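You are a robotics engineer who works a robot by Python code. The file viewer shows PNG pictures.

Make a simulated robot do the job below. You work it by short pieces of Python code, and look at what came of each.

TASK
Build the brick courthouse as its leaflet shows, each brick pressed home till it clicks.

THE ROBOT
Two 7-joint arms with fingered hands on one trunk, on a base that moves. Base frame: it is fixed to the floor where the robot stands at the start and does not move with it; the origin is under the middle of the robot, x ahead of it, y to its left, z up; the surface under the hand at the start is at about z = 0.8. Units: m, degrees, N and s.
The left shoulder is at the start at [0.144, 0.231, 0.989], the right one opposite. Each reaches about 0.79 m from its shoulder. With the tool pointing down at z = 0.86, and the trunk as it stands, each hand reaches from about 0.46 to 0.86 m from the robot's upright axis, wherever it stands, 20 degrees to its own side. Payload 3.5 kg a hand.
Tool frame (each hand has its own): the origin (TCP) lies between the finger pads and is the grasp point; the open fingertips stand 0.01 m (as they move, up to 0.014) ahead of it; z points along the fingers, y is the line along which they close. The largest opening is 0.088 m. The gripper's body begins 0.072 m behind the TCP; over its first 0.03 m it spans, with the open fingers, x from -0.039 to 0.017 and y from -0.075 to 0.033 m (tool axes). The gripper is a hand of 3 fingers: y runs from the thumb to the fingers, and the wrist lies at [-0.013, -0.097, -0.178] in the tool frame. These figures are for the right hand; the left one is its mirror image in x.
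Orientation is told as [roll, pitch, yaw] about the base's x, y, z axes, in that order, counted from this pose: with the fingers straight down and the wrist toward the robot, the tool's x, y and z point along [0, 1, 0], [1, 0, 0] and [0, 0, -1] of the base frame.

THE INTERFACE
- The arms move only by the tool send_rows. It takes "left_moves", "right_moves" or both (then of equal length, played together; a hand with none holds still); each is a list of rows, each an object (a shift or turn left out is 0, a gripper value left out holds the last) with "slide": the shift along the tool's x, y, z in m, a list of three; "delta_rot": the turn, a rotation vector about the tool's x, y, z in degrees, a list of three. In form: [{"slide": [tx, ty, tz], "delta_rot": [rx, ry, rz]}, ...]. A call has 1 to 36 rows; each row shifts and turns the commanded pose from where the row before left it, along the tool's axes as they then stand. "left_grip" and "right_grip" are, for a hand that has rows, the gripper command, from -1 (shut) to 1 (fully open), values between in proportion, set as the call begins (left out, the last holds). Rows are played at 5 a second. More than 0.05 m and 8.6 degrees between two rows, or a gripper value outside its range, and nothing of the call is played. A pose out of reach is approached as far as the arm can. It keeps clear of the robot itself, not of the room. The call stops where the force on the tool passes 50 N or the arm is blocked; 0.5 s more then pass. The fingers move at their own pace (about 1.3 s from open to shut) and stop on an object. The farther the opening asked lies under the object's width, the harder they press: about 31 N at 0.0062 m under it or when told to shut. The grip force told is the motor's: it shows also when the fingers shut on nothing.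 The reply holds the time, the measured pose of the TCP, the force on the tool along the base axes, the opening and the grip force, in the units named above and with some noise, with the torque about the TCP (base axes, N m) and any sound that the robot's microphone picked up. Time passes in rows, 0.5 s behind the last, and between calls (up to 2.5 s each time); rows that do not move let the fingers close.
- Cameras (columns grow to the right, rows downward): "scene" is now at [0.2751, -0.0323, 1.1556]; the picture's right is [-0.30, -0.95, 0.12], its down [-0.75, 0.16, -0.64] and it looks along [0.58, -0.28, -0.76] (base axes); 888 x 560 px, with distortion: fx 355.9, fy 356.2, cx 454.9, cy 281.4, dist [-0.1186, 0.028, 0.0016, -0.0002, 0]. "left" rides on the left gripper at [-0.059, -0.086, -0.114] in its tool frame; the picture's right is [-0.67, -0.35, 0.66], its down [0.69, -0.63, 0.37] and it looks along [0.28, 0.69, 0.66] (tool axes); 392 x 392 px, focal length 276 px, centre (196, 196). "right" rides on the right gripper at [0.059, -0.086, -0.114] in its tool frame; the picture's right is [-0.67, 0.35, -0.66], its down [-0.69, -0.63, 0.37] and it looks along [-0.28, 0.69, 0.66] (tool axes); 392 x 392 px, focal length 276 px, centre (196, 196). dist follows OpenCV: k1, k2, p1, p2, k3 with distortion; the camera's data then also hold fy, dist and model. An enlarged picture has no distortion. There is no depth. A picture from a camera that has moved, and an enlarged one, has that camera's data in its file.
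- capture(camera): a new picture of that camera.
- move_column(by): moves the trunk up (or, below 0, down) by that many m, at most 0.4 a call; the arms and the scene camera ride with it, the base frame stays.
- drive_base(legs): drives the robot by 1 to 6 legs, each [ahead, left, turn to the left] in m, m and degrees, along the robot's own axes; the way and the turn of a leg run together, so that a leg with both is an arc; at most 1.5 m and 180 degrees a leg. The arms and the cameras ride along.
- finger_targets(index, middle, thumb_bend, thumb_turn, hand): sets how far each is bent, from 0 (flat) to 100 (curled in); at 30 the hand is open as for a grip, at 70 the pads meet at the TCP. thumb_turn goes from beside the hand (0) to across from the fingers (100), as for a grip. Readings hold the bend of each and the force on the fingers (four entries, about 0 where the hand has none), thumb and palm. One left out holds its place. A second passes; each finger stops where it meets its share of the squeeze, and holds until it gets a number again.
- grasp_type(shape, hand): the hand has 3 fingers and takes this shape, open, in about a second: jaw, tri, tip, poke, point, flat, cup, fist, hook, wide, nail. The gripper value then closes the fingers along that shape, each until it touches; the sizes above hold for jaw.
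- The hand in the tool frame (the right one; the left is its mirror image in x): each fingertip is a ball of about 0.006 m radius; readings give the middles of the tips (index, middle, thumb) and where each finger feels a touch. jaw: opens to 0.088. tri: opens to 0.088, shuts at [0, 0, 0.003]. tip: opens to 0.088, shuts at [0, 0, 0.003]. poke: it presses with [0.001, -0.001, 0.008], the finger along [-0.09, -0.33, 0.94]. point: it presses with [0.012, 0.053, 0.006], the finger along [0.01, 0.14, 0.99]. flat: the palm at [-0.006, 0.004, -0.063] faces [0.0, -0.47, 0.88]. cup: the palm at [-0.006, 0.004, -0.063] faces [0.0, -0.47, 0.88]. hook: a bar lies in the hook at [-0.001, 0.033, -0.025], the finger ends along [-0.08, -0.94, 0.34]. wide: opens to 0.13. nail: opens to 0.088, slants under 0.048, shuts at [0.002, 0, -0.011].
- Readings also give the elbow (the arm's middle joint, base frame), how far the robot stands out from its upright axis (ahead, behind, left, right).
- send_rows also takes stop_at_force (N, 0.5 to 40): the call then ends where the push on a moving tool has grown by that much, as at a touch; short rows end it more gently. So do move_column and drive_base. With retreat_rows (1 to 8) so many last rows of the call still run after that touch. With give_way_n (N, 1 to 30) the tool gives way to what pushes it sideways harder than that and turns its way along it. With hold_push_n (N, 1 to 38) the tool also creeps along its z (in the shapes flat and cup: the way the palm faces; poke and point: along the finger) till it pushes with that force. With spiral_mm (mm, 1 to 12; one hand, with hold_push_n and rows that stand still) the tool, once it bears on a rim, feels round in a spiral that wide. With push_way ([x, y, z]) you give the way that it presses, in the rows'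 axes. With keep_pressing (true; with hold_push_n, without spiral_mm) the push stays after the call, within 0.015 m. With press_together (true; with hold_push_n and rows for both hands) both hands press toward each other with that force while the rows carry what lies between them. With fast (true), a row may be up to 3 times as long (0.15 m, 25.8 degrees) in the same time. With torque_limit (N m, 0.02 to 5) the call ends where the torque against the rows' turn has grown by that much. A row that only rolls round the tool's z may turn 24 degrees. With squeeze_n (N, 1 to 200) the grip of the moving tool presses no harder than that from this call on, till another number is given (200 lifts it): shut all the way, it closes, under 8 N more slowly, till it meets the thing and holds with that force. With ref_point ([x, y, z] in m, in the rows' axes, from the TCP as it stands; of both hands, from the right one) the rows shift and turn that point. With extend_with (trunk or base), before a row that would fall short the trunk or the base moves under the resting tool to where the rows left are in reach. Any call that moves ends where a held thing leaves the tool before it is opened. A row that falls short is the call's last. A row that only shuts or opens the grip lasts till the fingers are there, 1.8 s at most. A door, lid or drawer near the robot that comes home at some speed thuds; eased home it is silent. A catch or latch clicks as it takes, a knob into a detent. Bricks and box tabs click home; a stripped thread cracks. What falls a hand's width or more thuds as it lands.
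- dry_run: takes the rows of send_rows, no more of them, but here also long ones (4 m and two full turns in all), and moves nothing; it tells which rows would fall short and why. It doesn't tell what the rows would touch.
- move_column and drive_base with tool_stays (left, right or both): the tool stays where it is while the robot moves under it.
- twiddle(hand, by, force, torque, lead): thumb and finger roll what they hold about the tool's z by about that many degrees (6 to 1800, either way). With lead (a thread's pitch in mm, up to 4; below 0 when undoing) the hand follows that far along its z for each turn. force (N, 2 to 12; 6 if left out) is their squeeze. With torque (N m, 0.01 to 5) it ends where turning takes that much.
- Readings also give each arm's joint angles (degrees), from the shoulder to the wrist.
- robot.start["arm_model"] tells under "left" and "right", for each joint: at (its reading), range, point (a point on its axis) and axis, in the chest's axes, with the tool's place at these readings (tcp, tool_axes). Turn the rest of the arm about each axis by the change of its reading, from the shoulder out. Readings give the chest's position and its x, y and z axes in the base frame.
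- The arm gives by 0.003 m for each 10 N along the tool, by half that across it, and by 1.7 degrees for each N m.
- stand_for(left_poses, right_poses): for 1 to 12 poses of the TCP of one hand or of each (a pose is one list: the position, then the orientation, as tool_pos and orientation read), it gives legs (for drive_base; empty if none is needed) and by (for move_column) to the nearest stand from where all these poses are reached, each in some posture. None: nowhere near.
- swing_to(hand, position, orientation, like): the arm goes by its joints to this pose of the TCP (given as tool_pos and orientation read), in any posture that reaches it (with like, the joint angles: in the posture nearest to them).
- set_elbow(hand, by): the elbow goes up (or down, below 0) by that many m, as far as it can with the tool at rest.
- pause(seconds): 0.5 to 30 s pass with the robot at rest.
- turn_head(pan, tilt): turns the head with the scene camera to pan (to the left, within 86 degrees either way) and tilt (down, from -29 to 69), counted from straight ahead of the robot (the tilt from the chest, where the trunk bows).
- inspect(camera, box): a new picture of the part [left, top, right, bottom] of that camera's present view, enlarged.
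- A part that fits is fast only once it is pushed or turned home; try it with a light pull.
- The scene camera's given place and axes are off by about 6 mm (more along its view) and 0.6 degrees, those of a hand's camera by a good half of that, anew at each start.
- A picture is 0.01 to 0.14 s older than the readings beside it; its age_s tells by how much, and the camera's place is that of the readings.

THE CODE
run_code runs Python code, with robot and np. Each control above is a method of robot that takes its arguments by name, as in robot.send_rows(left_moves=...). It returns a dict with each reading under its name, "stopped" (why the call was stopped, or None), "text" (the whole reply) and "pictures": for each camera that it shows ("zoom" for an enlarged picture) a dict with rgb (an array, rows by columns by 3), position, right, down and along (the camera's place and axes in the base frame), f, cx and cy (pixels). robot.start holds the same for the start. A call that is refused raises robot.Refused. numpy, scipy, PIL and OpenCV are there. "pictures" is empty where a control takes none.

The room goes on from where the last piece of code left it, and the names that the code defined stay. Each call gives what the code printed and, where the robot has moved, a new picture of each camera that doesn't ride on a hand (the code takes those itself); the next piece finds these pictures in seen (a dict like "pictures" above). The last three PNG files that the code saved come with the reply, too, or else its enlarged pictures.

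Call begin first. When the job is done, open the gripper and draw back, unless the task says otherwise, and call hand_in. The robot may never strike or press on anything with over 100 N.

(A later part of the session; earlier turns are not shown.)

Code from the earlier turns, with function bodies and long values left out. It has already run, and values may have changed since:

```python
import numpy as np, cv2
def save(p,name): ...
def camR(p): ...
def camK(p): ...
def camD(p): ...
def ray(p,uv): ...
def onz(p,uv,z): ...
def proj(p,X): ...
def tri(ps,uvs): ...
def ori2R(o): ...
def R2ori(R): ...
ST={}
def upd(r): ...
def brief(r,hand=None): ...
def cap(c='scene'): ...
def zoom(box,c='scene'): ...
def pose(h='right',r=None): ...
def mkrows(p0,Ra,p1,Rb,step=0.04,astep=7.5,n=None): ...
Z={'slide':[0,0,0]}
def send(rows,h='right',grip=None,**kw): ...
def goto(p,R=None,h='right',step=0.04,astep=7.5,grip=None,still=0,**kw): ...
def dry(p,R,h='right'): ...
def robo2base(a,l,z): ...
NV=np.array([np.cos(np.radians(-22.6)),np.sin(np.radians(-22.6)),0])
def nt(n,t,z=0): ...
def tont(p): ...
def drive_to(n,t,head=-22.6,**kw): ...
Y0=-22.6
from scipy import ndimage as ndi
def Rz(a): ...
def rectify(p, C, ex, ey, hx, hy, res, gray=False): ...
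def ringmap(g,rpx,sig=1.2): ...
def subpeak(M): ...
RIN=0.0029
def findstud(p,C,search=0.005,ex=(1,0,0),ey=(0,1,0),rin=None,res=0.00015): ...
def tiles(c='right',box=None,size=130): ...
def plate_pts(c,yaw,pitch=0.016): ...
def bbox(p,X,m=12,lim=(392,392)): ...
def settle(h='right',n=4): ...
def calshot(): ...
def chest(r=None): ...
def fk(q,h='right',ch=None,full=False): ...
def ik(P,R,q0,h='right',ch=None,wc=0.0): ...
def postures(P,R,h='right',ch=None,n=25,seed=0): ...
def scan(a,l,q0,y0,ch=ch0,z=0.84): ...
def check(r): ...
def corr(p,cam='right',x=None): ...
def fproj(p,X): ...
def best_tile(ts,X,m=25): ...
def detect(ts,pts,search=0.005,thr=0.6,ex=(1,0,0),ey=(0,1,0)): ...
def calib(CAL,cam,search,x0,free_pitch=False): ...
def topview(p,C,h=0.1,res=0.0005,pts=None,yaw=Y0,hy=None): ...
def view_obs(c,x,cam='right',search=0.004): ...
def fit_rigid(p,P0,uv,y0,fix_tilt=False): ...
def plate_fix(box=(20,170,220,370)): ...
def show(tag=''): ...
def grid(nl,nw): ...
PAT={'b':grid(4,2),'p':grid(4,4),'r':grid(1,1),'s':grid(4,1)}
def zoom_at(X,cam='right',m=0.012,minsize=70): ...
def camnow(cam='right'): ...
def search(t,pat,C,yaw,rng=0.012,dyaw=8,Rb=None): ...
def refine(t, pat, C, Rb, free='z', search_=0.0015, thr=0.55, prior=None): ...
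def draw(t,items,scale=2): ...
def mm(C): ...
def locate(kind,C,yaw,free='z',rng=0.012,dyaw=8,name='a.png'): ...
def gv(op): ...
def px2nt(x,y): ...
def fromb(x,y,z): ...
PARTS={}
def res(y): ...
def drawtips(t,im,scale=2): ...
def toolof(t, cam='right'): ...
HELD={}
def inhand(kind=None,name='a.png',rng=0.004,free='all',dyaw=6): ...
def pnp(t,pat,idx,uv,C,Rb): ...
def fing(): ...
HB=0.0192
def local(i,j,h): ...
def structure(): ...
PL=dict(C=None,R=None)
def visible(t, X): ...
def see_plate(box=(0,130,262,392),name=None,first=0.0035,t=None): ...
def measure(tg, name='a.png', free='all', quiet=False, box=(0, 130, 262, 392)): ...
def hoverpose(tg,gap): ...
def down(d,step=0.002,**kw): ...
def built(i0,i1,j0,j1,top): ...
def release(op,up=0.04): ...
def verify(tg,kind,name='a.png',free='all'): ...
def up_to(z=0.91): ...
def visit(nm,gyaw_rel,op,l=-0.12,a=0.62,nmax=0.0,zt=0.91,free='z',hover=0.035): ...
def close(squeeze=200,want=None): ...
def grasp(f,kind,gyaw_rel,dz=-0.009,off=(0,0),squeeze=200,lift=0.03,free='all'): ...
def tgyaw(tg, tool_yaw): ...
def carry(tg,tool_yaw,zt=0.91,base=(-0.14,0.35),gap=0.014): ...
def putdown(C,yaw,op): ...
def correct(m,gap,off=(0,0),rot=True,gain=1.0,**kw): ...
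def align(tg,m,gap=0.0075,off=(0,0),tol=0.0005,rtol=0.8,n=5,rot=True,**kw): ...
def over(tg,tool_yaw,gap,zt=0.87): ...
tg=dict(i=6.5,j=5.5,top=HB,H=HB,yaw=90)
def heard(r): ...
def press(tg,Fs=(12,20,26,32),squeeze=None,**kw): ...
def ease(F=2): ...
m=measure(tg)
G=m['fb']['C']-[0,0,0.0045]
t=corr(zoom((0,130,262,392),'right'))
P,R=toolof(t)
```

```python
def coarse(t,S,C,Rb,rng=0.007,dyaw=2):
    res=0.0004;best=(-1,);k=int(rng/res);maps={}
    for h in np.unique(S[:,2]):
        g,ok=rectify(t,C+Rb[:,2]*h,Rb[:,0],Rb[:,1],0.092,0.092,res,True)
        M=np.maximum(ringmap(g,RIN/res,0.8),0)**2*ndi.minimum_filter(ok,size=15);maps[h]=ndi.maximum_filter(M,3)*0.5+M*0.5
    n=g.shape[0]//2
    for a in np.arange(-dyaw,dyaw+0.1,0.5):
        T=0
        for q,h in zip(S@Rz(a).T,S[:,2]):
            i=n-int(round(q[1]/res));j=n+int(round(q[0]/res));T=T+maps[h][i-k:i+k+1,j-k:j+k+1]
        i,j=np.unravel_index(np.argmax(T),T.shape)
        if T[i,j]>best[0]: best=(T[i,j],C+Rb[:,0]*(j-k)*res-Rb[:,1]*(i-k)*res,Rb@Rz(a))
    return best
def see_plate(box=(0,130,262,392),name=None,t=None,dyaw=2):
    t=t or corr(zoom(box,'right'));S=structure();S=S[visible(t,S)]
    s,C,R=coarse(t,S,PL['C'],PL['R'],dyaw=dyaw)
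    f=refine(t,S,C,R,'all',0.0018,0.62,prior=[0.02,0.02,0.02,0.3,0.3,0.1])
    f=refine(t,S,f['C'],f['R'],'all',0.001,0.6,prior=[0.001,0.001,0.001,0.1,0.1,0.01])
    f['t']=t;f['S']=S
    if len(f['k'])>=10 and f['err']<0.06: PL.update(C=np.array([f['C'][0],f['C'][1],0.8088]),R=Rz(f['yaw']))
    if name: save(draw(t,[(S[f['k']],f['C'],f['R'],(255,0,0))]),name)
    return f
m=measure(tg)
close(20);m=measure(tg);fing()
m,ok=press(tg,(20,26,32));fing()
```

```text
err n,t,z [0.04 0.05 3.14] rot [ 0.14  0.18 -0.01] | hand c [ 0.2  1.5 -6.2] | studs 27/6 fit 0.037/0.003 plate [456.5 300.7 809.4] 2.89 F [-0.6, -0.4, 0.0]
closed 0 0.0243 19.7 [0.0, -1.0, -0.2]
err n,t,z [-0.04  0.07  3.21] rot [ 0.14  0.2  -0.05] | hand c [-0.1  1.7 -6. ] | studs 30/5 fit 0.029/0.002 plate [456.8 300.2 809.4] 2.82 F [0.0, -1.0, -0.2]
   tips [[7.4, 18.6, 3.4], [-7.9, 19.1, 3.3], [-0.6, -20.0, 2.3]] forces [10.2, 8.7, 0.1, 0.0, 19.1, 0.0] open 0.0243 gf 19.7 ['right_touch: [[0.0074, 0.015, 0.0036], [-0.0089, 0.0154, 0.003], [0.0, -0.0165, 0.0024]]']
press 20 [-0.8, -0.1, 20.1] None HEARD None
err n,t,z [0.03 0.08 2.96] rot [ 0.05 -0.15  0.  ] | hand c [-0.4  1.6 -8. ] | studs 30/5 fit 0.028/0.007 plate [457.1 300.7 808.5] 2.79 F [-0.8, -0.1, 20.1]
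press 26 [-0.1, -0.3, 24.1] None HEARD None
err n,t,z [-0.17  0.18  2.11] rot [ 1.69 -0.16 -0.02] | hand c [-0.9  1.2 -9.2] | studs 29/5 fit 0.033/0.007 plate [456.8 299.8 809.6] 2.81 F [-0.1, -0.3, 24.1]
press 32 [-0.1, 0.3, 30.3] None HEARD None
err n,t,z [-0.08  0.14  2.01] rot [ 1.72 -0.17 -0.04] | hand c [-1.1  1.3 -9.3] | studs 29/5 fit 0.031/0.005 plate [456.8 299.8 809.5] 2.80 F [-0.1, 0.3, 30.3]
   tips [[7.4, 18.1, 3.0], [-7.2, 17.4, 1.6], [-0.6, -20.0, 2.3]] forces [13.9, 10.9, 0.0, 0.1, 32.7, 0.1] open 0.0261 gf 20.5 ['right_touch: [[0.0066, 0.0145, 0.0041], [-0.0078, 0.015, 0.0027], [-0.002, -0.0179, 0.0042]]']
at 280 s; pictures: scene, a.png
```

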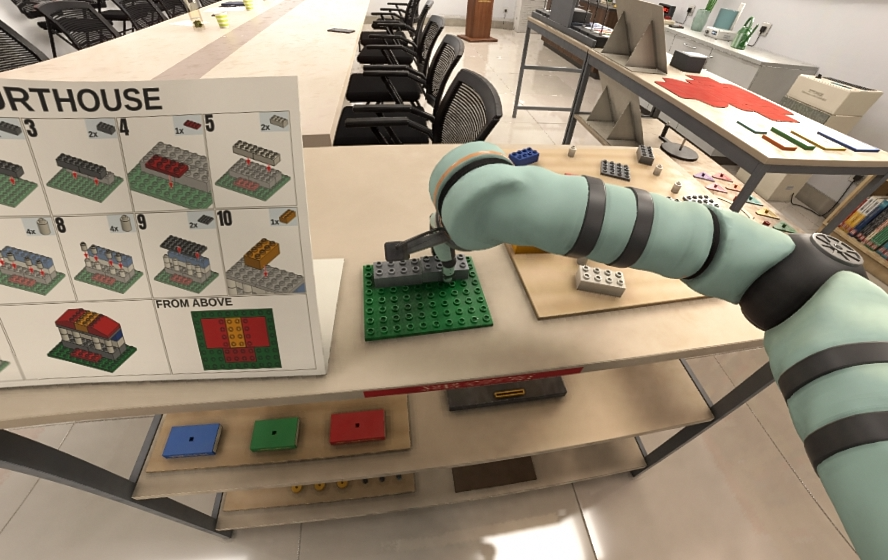

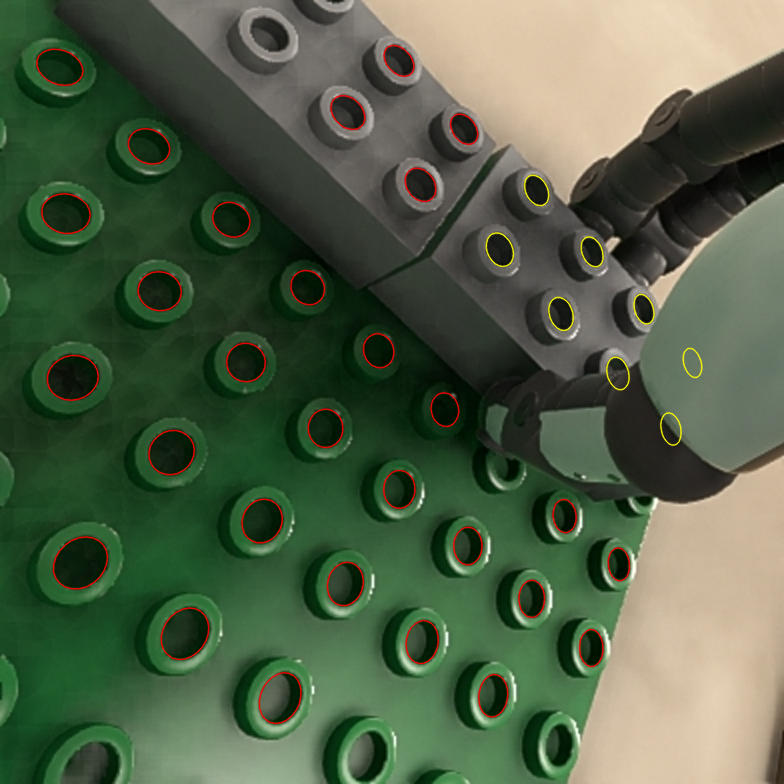

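```python
def toppress(tg,kind,tyaw,op=0.004,Fs=(20,28,34),off=(0,0),gap=0.003,pre=True):
    T=PL['C']+PL['R']@local(tg['i'],tg['j'],tg['top']+gap)+PL['R']@np.array([off[0],off[1],0]);Rt=ori2R([0,0,np.degrees(np.arctan2(PL['R'][1,0],PL['R'][0,0]))+tyaw])
    if pre:
        check(goto(T+[0,0,0.022],Rt,grip=gv(op),still=3,squeeze_n=200));settle()
    fp=see_plate();P,R=toolof(fp['t']);T=fp['C']+fp['R']@(local(tg['i'],tg['j'],tg['top']+gap)+[off[0],off[1],0])
    check(send(mkrows(P,R,T+[0,0,0.015],R,0.005)))
    r=down(0.014,0.002,stop_at_force=4);print('touch at',(pose()[0][2]-T[2])*1000,r['right_ft_force'],r['stopped'] is not None)
    ok=False
    for F in Fs:
        r=send([Z]*7,hold_push_n=F);print('press',F,r['right_ft_force'],mm(pose()[0]),r['stopped'],'HEARD',heard(r));fing()
        if 'click' in str(heard(r)): ok=True;break
    return ok
def liftoff(up=0.03):
    P,R=pose();r=check(send(mkrows(P,R,P+[0,0,0.012],R,0.003)+mkrows(P,R,P+[0,0,up-0.012],R,0.015)));print('lifted',r['right_ft_force'],heard(r))
ease(2);release(0.046,0.03)
ok=toppress(tg,'b',0)
save(zoom([400,225,490,305]),'b.png')
```

```text
eased [0.6, 0.4, 2.7] None
F before release [0.8, 0.2, 3.6]
opened 0.0466 [1.3, -1.0, 0.2] None
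lifted [0.1, -0.5, 0.9] None
touch at 10.599162013324893 [1.2, 0.0, 1.4] True
press 20 [2.7, -0.4, 21.4] [489.4 271.5 840.2] None HEARD None
   tips [[6.4, 7.8, 3.8], [-8.5, 7.2, 3.1], [-0.1, -8.8, 2.2]] forces [10.8, 0.0, 0.0, 0.1, 11.9, 0.0] open 0.0038 gf 0.0 ['right_touch: [[0.0051, 0.01, 0.01], -, [-0.0039, -0.0086, 0.0092]]']
press 28 [1.4, -0.5, 25.9] [490.5 271.8 839.8] None HEARD click
   tips [[6.4, 7.8, 3.8], [-7.2, 8.2, 2.7], [0.5, -7.6, 3.2]] forces [3.6, 7.8, 0.0, 0.0, 16.0, 0.0] open 0.0042 gf 0.0 ['right_touch: [[0.0041, 0.0092, 0.0095], [-0.0101, 0.0061, 0.0088], [-0.0044, -0.0099, 0.009]]']
at 294 s; pictures: scene, b.png
```

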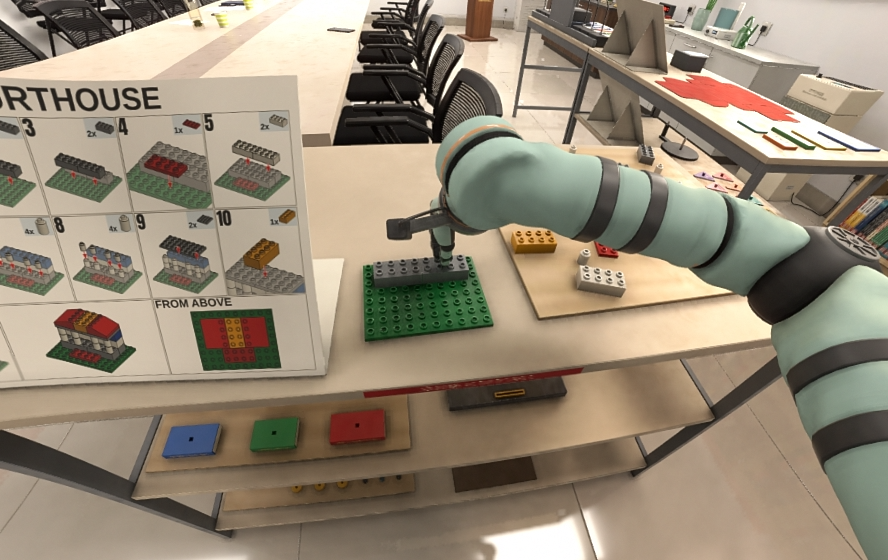

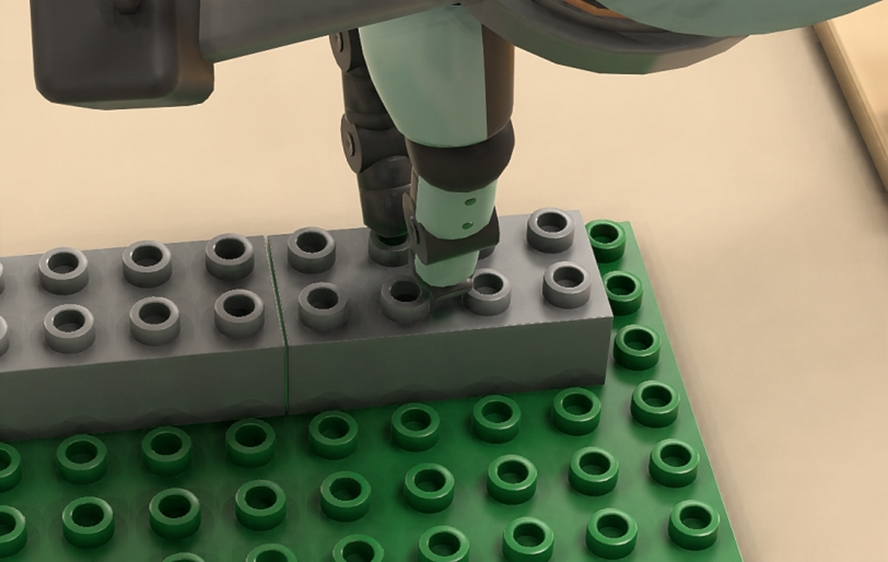

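```python
liftoff(0.03);built(5,8,5,6,HB);r=send([Z],grip=gv(0.06));v=verify(tg,'b',name='b.png')
f=visit('G2',0,0.078)
```

```text
lifted [0.1, -0.1, 0.0] None
seat err [ 0.28 -0.12 -0.31] rot [-0.18 -0.21 -0.05] studs 34/6 fit 0.027/0.012 plate [451.8 301.1 808.5] 1.66
base n,t [-0.0087 -0.0699] -22.4 None
[87.3, 57.8, -41.0, 93.4, 114.4, -87.9, 17.2]
part [ 619.1 -203.8  829.1] yaw 59.74 n 7 err 0.029 0.06 score 5.34
at 305 s; pictures: scene, b.png, a.png
```

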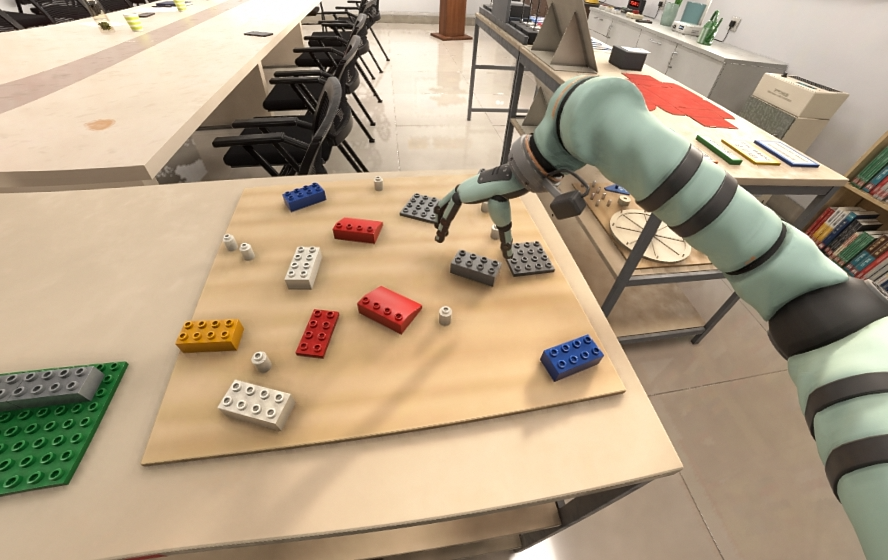

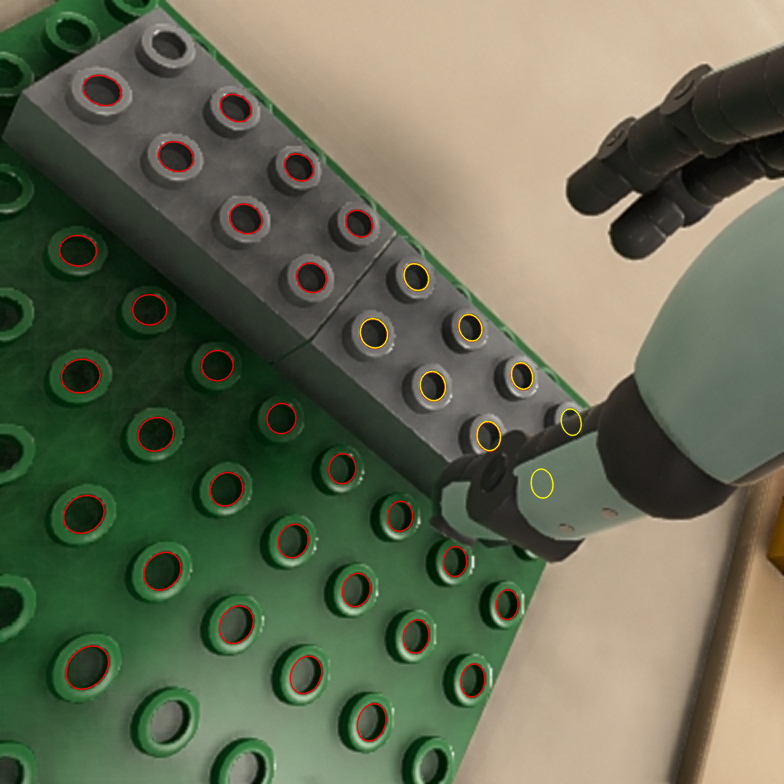

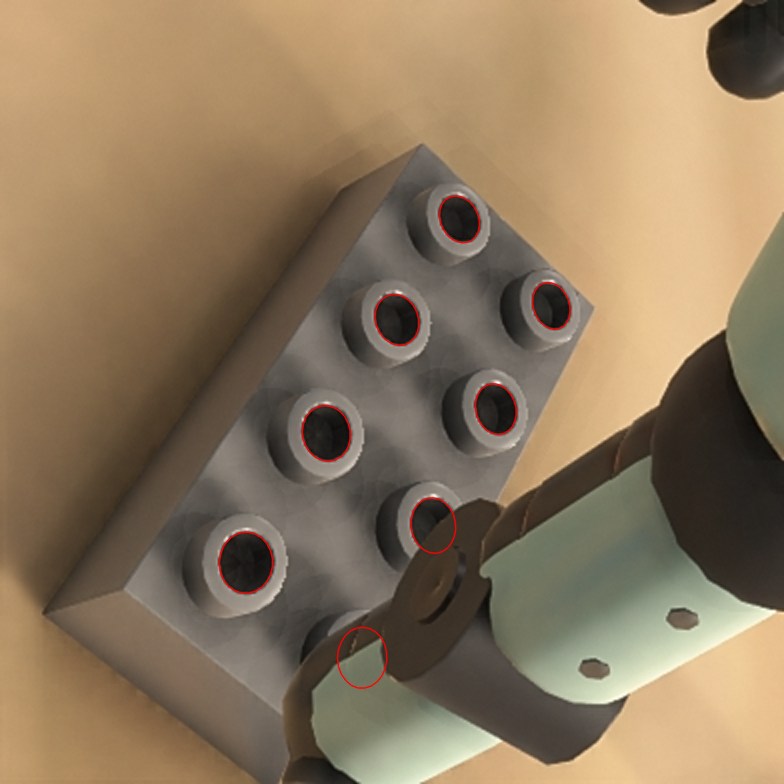

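```python
fh=grasp(f,'b',0,squeeze=12,dz=-0.006)
assert len(fh['k'])>=4
tg=dict(i=2.5,j=3.5,top=HB,H=HB,yaw=90)
m=carry(tg,90,gap=0.03)
m=align(tg,m,0.010,(-0.0025,0),tol=0.001,n=2)
m=align(tg,m,0.007,(0.0,0.0))
```

```text
part [ 618.2 -203.7  828.6] yaw 59.78 n 7 err 0.031 0.05 score 5.81
at [ 619.9 -204.   821.7] want [ 618.2 -203.7  822.6]
closed 0 0.063 11.9 [-0.3, 0.2, -0.9]
   tips [[7.1, 32.5, 3.6], [-7.0, 33.1, 2.1], [0.6, -37.5, 3.1]] forces [5.1, 4.5, 0.1, 0.1, 9.8, 0.0] open 0.063 gf 12.1 ['right_touch: [[0.0076, 0.03, 0.0038], [-0.0076, 0.0292, 0.0032], [-0.0001, -0.0344, 0.0021]]']
in hand c [ 0.71 -0.29 -6.28] tilt [0.21 0.38] yaw 59.62 n 7 err 0.019 0.05
base n,t [-0.1397  0.3432] -22.5 None
[93.3, 40.2, -43.8, 83.4, 125.2, -96.3, -3.9]
err n,t,z [ 0.24 -5.35 32.33] rot [-0.12  0.77 -0.11] | hand c [ 0.9 -0.9 -6.8] | studs 32/7 fit 0.018/0.012 plate [450.9 303.4 807.9] 1.74 F [0.0, 1.3, -0.9]
err n,t,z [-2.54  0.16  9.28] rot [0.26 0.02 0.26] | hand c [ 0.8 -1.  -6.8] | studs 31/7 fit 0.028/0.018 plate [451.1 302.1 808.7] 1.65 F [0.3, 0.1, 0.9]
err n,t,z [-0.02  0.46  7.38] rot [-0.22 -0.32 -0.03] | hand c [ 0.8 -0.9 -6.8] | studs 29/7 fit 0.026/0.017 plate [451.5 302.4 808.4] 1.70 F [0.3, -0.2, -0.5]
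at 323 s; pictures: scene, a.png
```

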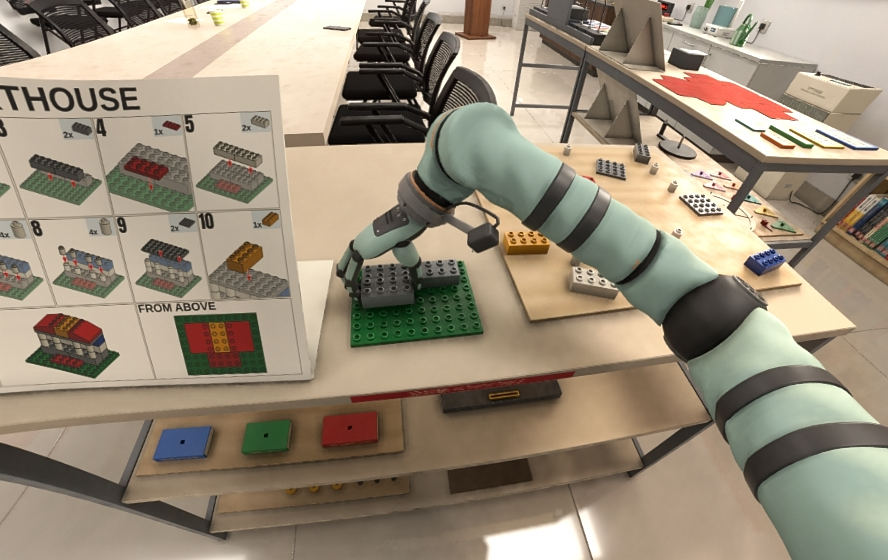

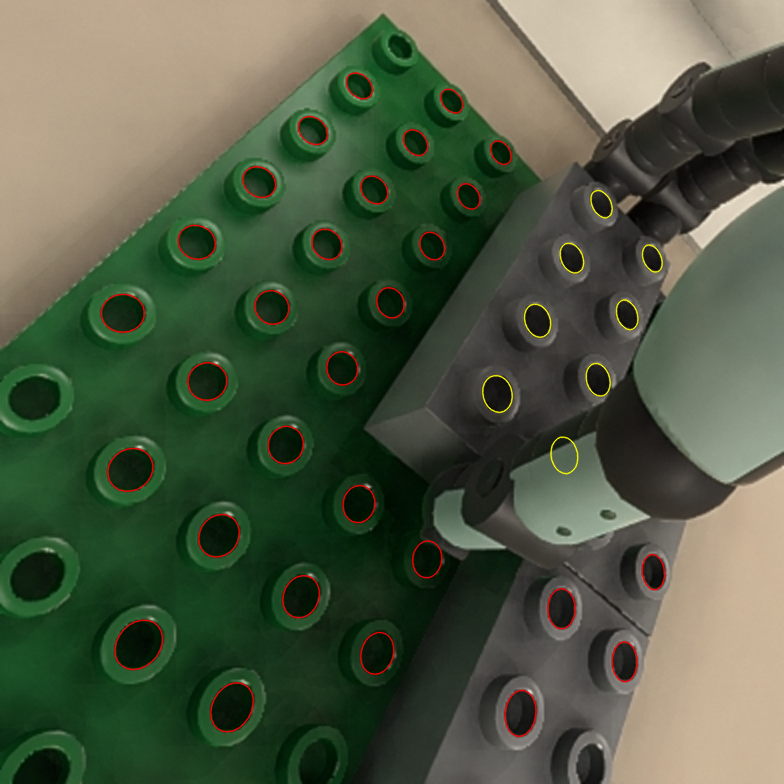

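```python
def engage(tg,F=6,**kw):
    r=down(0.009,0.0015,stop_at_force=4);print('touch',r['stopped'] is not None,r['right_ft_force'],heard(r))
    r=send([Z]*4,hold_push_n=F);print('push',r['right_ft_force'],heard(r));m=measure(tg,**kw)
    return m,(m['e'][2]<0.0038 and np.abs(m['e'][:2]).max()<0.0009)
m,ok=engage(tg)
assert ok
ease(2);release(0.078,0.03)
ok=toppress(tg,'b',90,Fs=(22,28,34))
liftoff(0.03);r=send([Z],grip=gv(0.06))
if ok: built(1,4,3,4,HB)
v=verify(tg,'b');save(zoom([335,225,495,350]),'b.png')
```

```text
touch True [0.1, 0.3, 2.0] None
push [0.1, -0.9, 6.0] None
err n,t,z [0.32 0.35 3.06] rot [-0.08 -0.1  -0.12] | hand c [-0.1 -0.7 -7.5] | studs 29/7 fit 0.029/0.016 plate [451.8 306.3 808.3] 1.57 F [0.1, -0.9, 6.0]
eased [-0.2, -0.1, 2.5] None
F before release [0.2, 0.0, 2.1]
opened 0.077 [0.0, 0.3, -0.5] None
lifted [0.4, -0.8, 0.6] None
touch at 14.035742414592267 [-0.4, -0.1, 1.1] True
press 22 [-0.5, -0.9, 20.2] [451.  338.5 840.4] None HEARD None
   tips [[6.2, 5.8, 3.1], [-6.9, 6.6, 2.4], [-0.8, -9.0, 3.1]] forces [9.9, 4.3, 0.0, 0.0, 5.5, 0.0] open 0.0032 gf 0.0 ['right_touch: [[0.0081, 0.007, 0.009], [-0.0091, 0.0065, 0.0098], [-0.0042, -0.0113, 0.0088]]']
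press 28 [1.1, -2.0, 27.5] [450.7 337.1 839.5] None HEARD click
   tips [[7.6, 9.2, 4.3], [-6.8, 7.7, 3.1], [-0.2, -7.6, 3.4]] forces [13.8, 4.9, 0.1, 0.0, 10.6, 0.0] open 0.0023 gf 0.1 ['right_touch: [[0.0075, 0.01, 0.0102], [-0.0103, 0.0064, 0.01], [-0.0035, -0.0097, 0.0104]]']
lifted [0.3, -0.2, 0.4] None
seat err [ 0.1   0.19 -0.22] rot [ 0.07 -0.11 -0.01] studs 39/7 fit 0.027/0.018 plate [453.3 299.9 809.6] 1.69
at 343 s; pictures: scene, a.png, b.png
```

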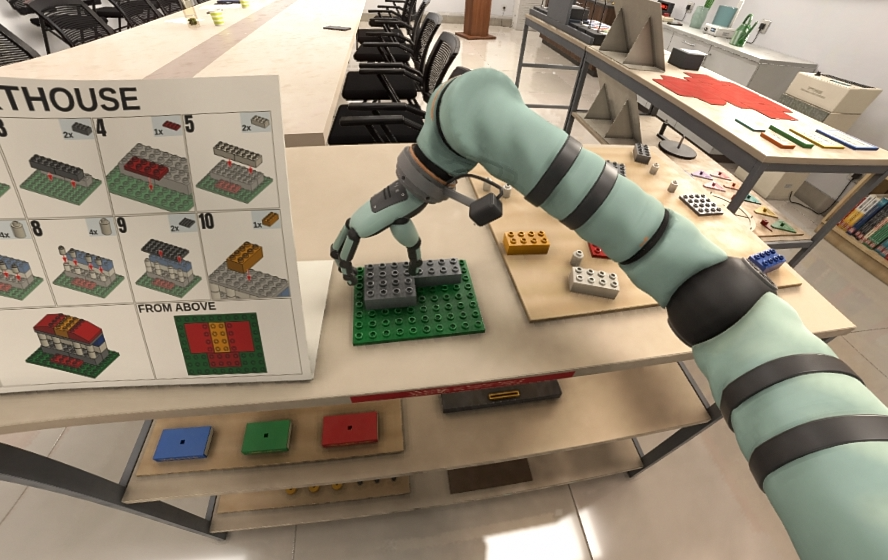

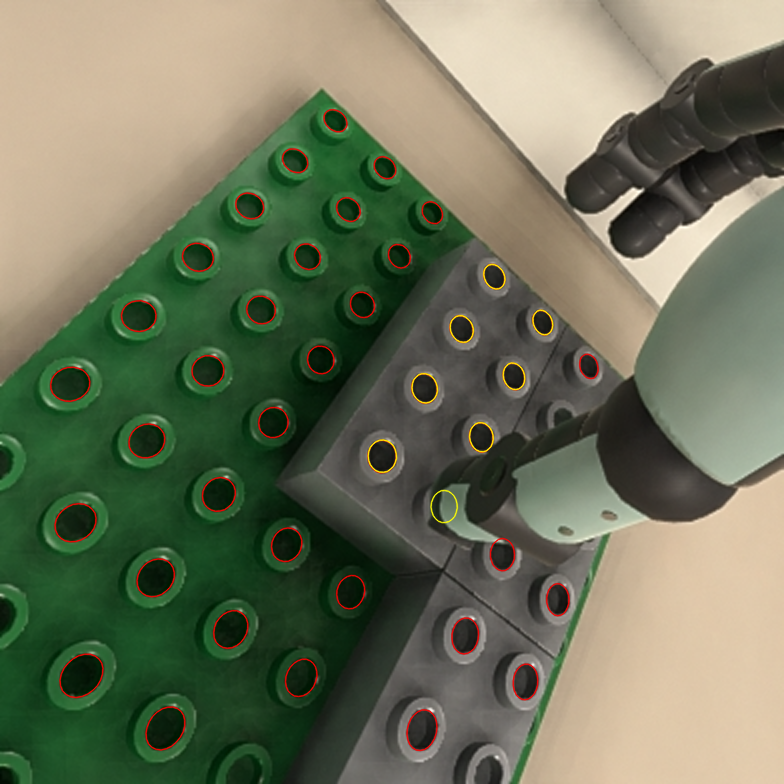

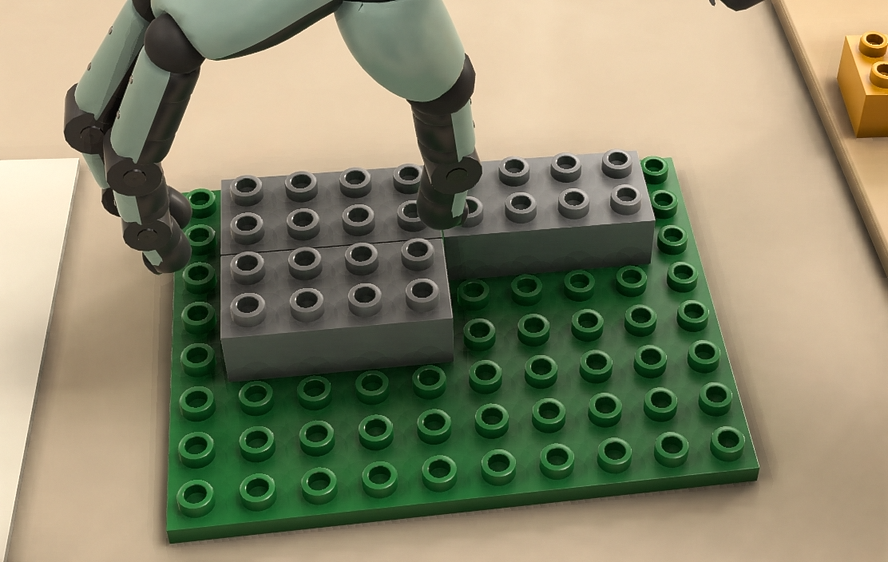

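```python
up_to(0.91);check(goto(robo2base(0.61,-0.14,0.91),[0,0,Y0+10]))
drive_to(0.015,-0.05)
g=PARTS['G4']
for rel in (0,90):
    print(rel,dry(g['C']+[0.004,-0.004,0],[0,0,g['yaw']+rel])['text'][:330])
print(ST['stands out'])
```

```text
base n,t [ 0.0157 -0.0435] -21.8 None
0 every row is in reach
right fingertips at the last pose, as now bent (base frame): [[0.71, -0.588, 0.823], [0.698, -0.597, 0.823], [0.657, -0.536, 0.823]]
90 right hand would fall short: row 4 (row 4: the arm is stretched; short by 0.049 m and 10.0 degrees; no clear posture reaches the last pose from here; it does with the base 0.2 m ahead and 0.0 to the left; with extend_with the robot looks for a place from which the rows are in reach)
right fingertips at the last pose, as now bent
[0.669, 0.261, 0.535, 0.481]
at 350 s; pictures: scene
```

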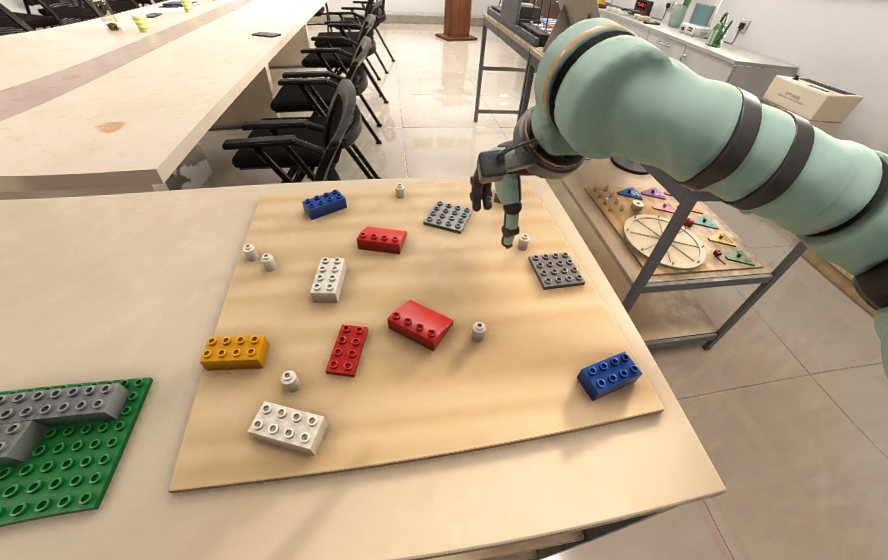

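```python
Rt=ori2R([0,0,g['yaw']]);C=g['C']+[0.004,-0.004,0.003]
check(goto([C[0],C[1],0.90],Rt,grip=gv(0.078)));save(cap('right'),'b.png');check(goto([C[0],C[1],0.864],Rt));settle();print(ST['right_joint angles'])
f=locate('b',C,g['yaw'])
fh=grasp(f,'b',0,squeeze=7,dz=-0.003)
```

```text
t=351.9 stop=None
 left: pos=[0.4393, 0.1945, 1.1251] ori=[0.3, -0.3, -7.1] F=[-0.1, -0.4, -0.2] M=[0.01, 0.0, 0.02] open=0.0877 gf=0.0
 right: pos=[0.6769, -0.5643, 0.9021] ori=[0.0, 0.1, -49.6] F=[0.7, 0.4, -0.3] M=[0.0, -0.03, -0.01] open=0.0775 gf=0.0
  >right hand out of reach, approached as far as the arm can: row 6 (row 6: the arm is stretched; short by 0.006 m and 1.0 degrees)
  >right joints allow a turn about the tool's z of: [0.0, -40.0]
Traceback (most recent call last):
  File "code72", line 2, in <module>
    check(goto([C[0],C[1],0.90],Rt,grip=gv(0.078)));save(cap('right'),'b.png');check(goto([C[0],C[1],0.864],Rt));settle();print(ST['right_joint angles'])
    ~~~~~^^^^^^^^^^^^^^^^^^^^^^^^^^^^^^^^^^^^^^^^^^
  File "code31", line 5, in check
    brief(r); raise RuntimeError('move fell short / stopped')
              ^^^^^^^^^^^^^^^^^^^^^^^^^^^^^^^^^^^^^^^^^^^^^^^
RuntimeError: move fell short / stopped
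at 352 s; pictures: scene
```

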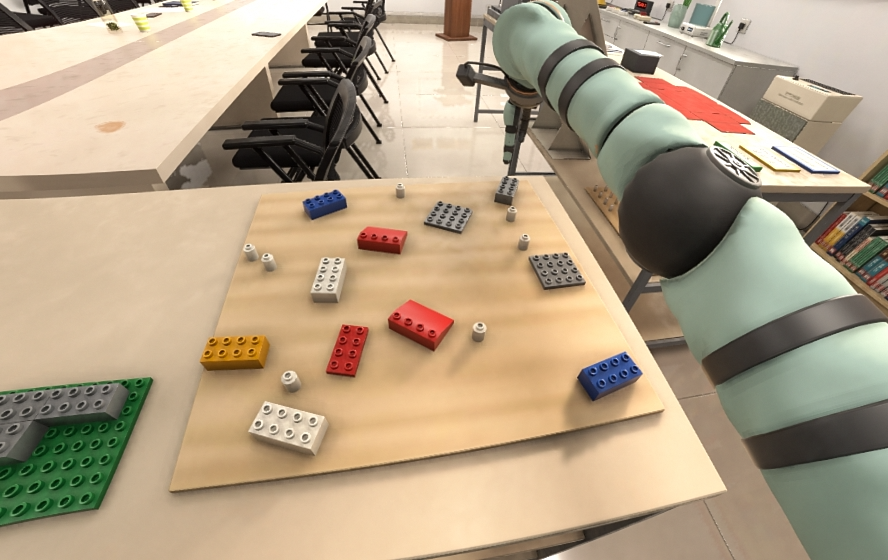

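```python
save(cv2.resize(cap('right')['rgb'],None,fx=2,fy=2),'b.png');check(goto([C[0],C[1],0.86],Rt));settle();print(ST['right_joint angles'])
f=locate('b',C,g['yaw'])
```

```text
[113.3, 29.6, -66.0, 19.8, 81.3, -82.7, 69.7]
part [ 841.4 -267.   828.7] yaw -25.83 n 6 err 0.014 0.03 score 5.04
at 354 s; pictures: scene, b.png, a.png
```

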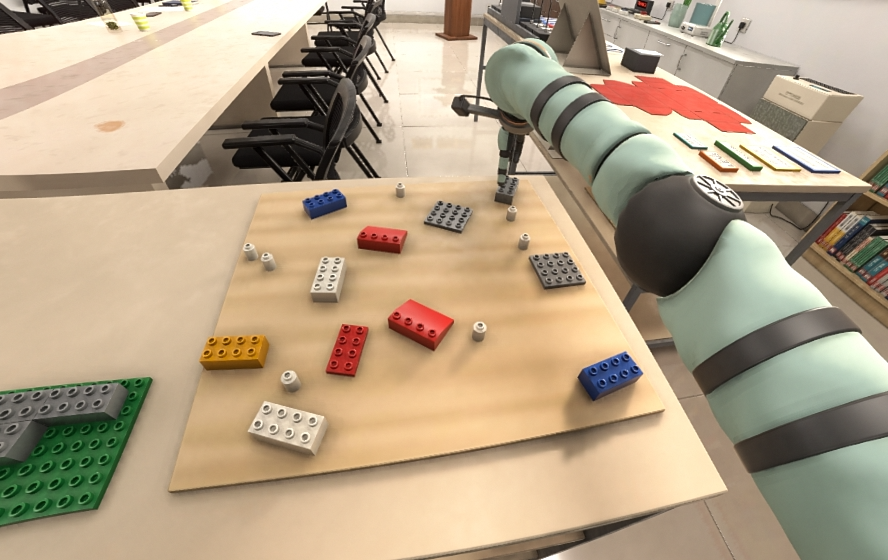

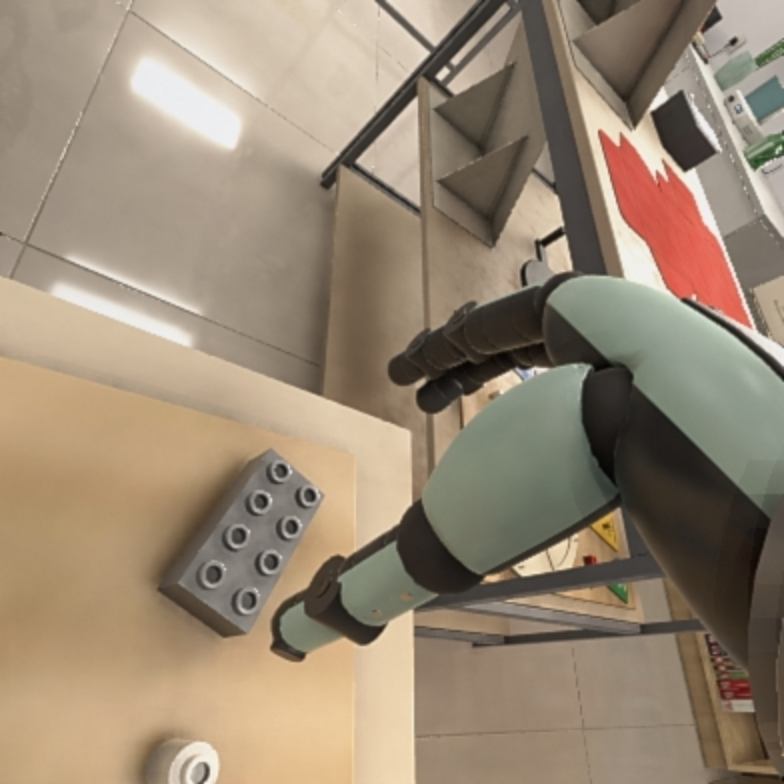

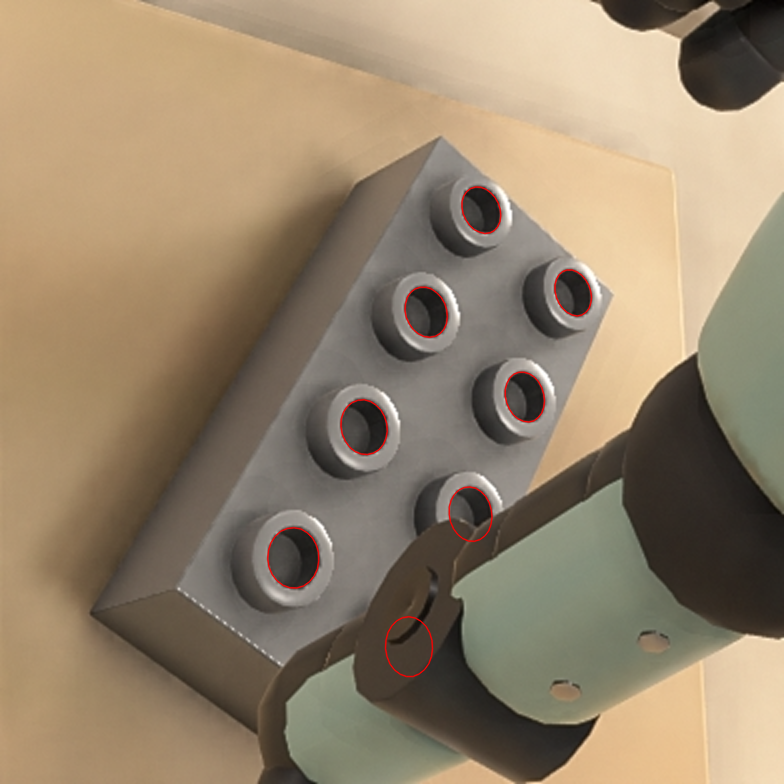

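```python
fh=grasp(f,'b',0,squeeze=7,dz=-0.003)
P,R=pose();check(goto(P-0.05*NV+[0,0,0.035]));fh=inhand()
```

```text
part [ 841.5 -265.2  829.5] yaw -25.82 n 7 err 0.026 0.05 score 5.85
at [ 840.1 -264.   826.9] want [ 841.5 -265.2  826.5]
closed 0 0.0585 7.2 [-1.0, 0.4, 0.7]
   tips [[7.7, 34.9, 2.9], [-6.9, 33.9, 2.2], [0.5, -37.4, 1.8]] forces [3.4, 2.9, 0.1, 0.0, 6.4, 0.0] open 0.0585 gf 6.6 ['right_touch: [[0.0082, 0.0294, 0.0035], [-0.0071, 0.0301, 0.0034], [0.0001, -0.0341, 0.0026]]']
in hand c [-0.05 -0.44 -3.15] tilt [ 0.7 -0.4] yaw -25.39 n 7 err 0.014 0.03
in hand c [ 0.04 -0.34 -3.15] tilt [ 0.7  -0.03] yaw -25.29 n 7 err 0.016 0.05
at 363 s; pictures: scene, a.png
```

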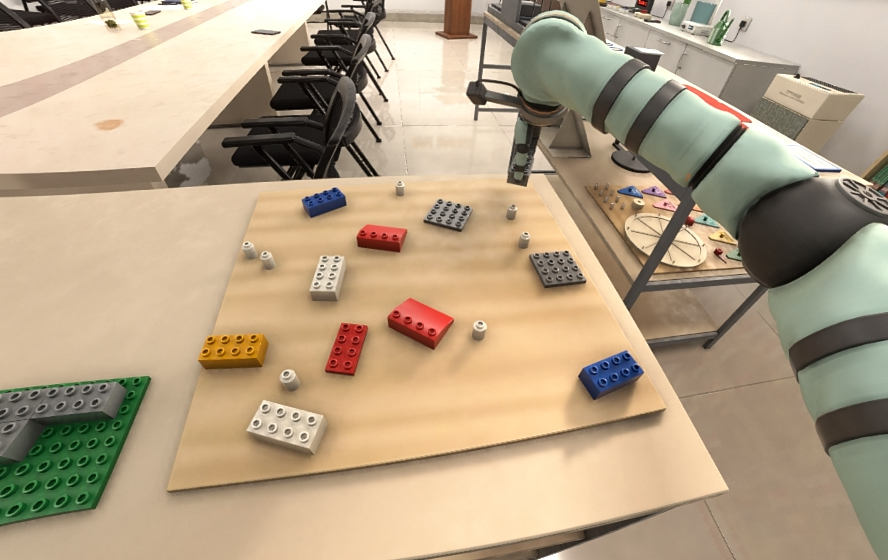

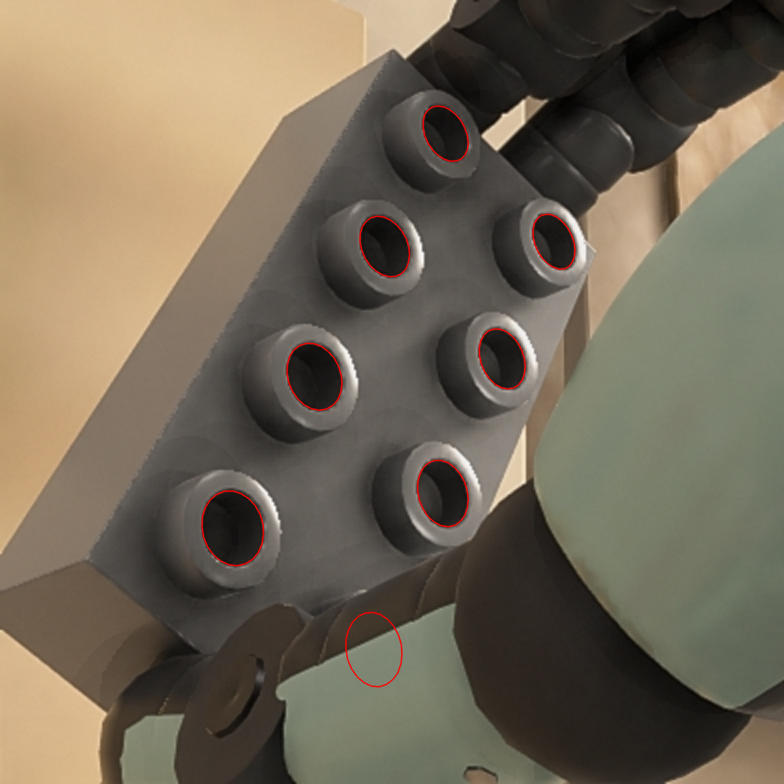

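```python
check(goto(robo2base(0.68,-0.16,0.91),[0,0,Y0+10]))
tg=dict(i=6.5,j=3.5,top=HB,H=HB,yaw=90)
m=carry(tg,90,gap=0.03);print(ST['right_joint angles'])
m=align(tg,m,0.016,(-0.002,-0.002),tol=0.001,n=2)
m=align(tg,m,0.0145,(0.0,0.0),tol=0.0004,rtol=0.6)
save(zoom([370,215,510,335]),'b.png')
```

```text
base n,t [-0.1302  0.3584] -22.1 None
[89.6, 53.2, -42.4, 89.4, 133.6, -97.4, -7.0]
err n,t,z [ 2.06 -0.72 32.7 ] rot [0.17 0.79 0.3 ] | hand c [-0.6 -0.4 -2.7] | studs 41/7 fit 0.034/0.008 plate [452.7 300.7 808.4] 1.56 F [0.2, -0.3, -0.4]
[89.6, 53.2, -42.4, 89.4, 133.6, -97.4, -7.0]
err n,t,z [-2.11 -2.78 16.02] rot [ 0.04 -0.05  0.32] | hand c [-0.6 -0.3 -2.6] | studs 33/7 fit 0.038/0.011 plate [453.1 300.2 809.2] 1.61 F [0.9, -0.3, 0.8]
err n,t,z [-0.69 -0.67 14.75] rot [ 0.08  0.01 -0.18] | hand c [-0.6 -0.4 -2.7] | studs 32/7 fit 0.042/0.010 plate [453.6 300.6 809.1] 1.58 F [0.0, 0.0, 1.3]
err n,t,z [-0.03 -0.62 14.7 ] rot [ 0.07  0.05 -0.14] | hand c [-0.5 -0.4 -2.7] | studs 32/7 fit 0.038/0.006 plate [453.8 301.8 809.1] 1.63 F [-0.1, -0.1, 2.5]
err n,t,z [ 0.06 -0.37 14.63] rot [ 0.26 -0.39 -0.16] | hand c [-0.6 -0.6 -2.6] | studs 32/7 fit 0.035/0.012 plate [454.9 302.1 808.9] 1.57 F [-0.9, -1.3, 3.3]
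at 378 s; pictures: scene, a.png, b.png
```

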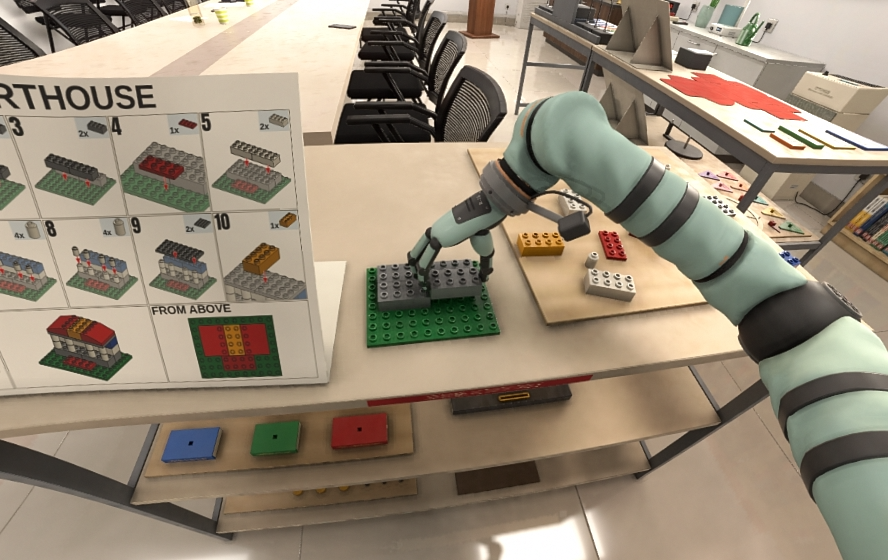

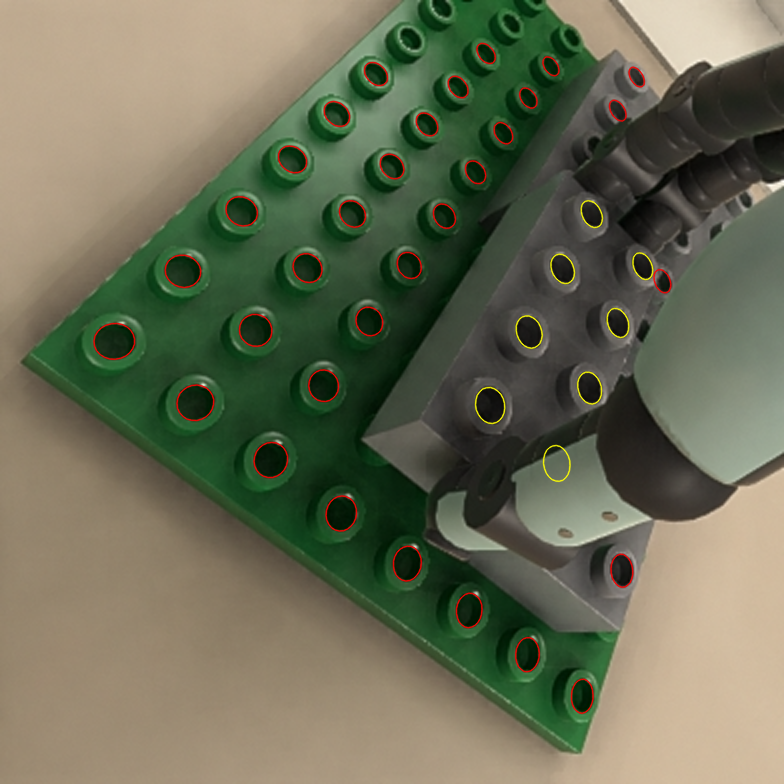

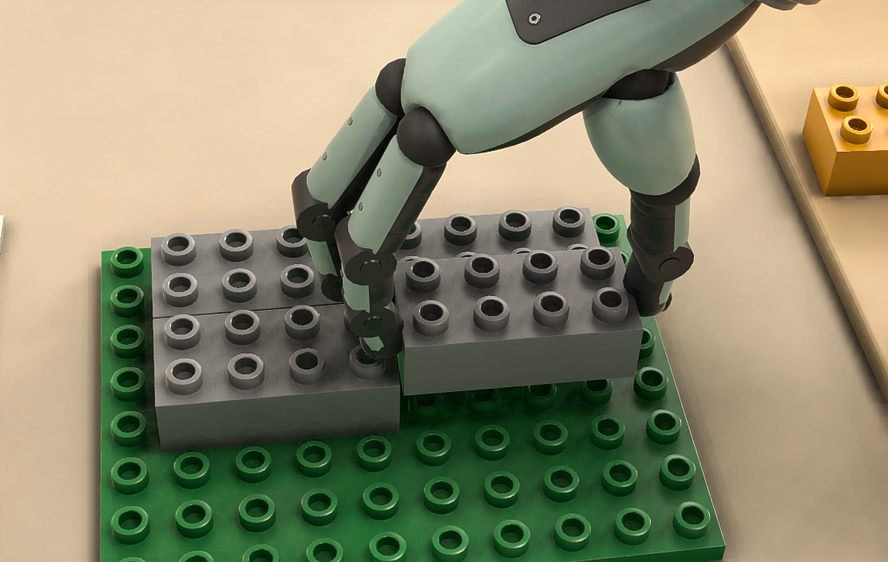

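```python
r=correct(m,0.0157,(0,0),rot=False);settle();m=measure(tg)
if np.abs(m['e'][:2]).max()>0.0006: m=align(tg,m,0.0157,(0,0),tol=0.0006,rot=False)
assert np.abs(m['e'][:2]).max()<0.0007
r=send([Z],grip=gv(0.069));print(heard(r));r=upd(robot.pause(seconds=0.5));print(r['right_opening'],r['right_ft_force'],heard(r))
tg2=dict(tg,top=HB+0.0033)
v=verify(tg2,'b');save(zoom([370,215,510,335]),'b.png')
```

```text
err n,t,z [-0.23  0.05 14.95] rot [ 0.32 -1.48 -1.24] | hand c [ 0.1 -0.8 -2.9] | studs 32/7 fit 0.031/0.012 plate [454.5 302.2 808.4] 1.63 F [0.7, -0.4, 2.0]
None
0.0643 [0.3, -0.1, 1.6] None
seat err [ 0.24 -2.58  0.8 ] rot [ 0.   -0.38 -0.08] studs 31/7 fit 0.036/0.010 plate [453.9 307.7 808.3] 1.68
at 382 s; pictures: scene, a.png, b.png
```

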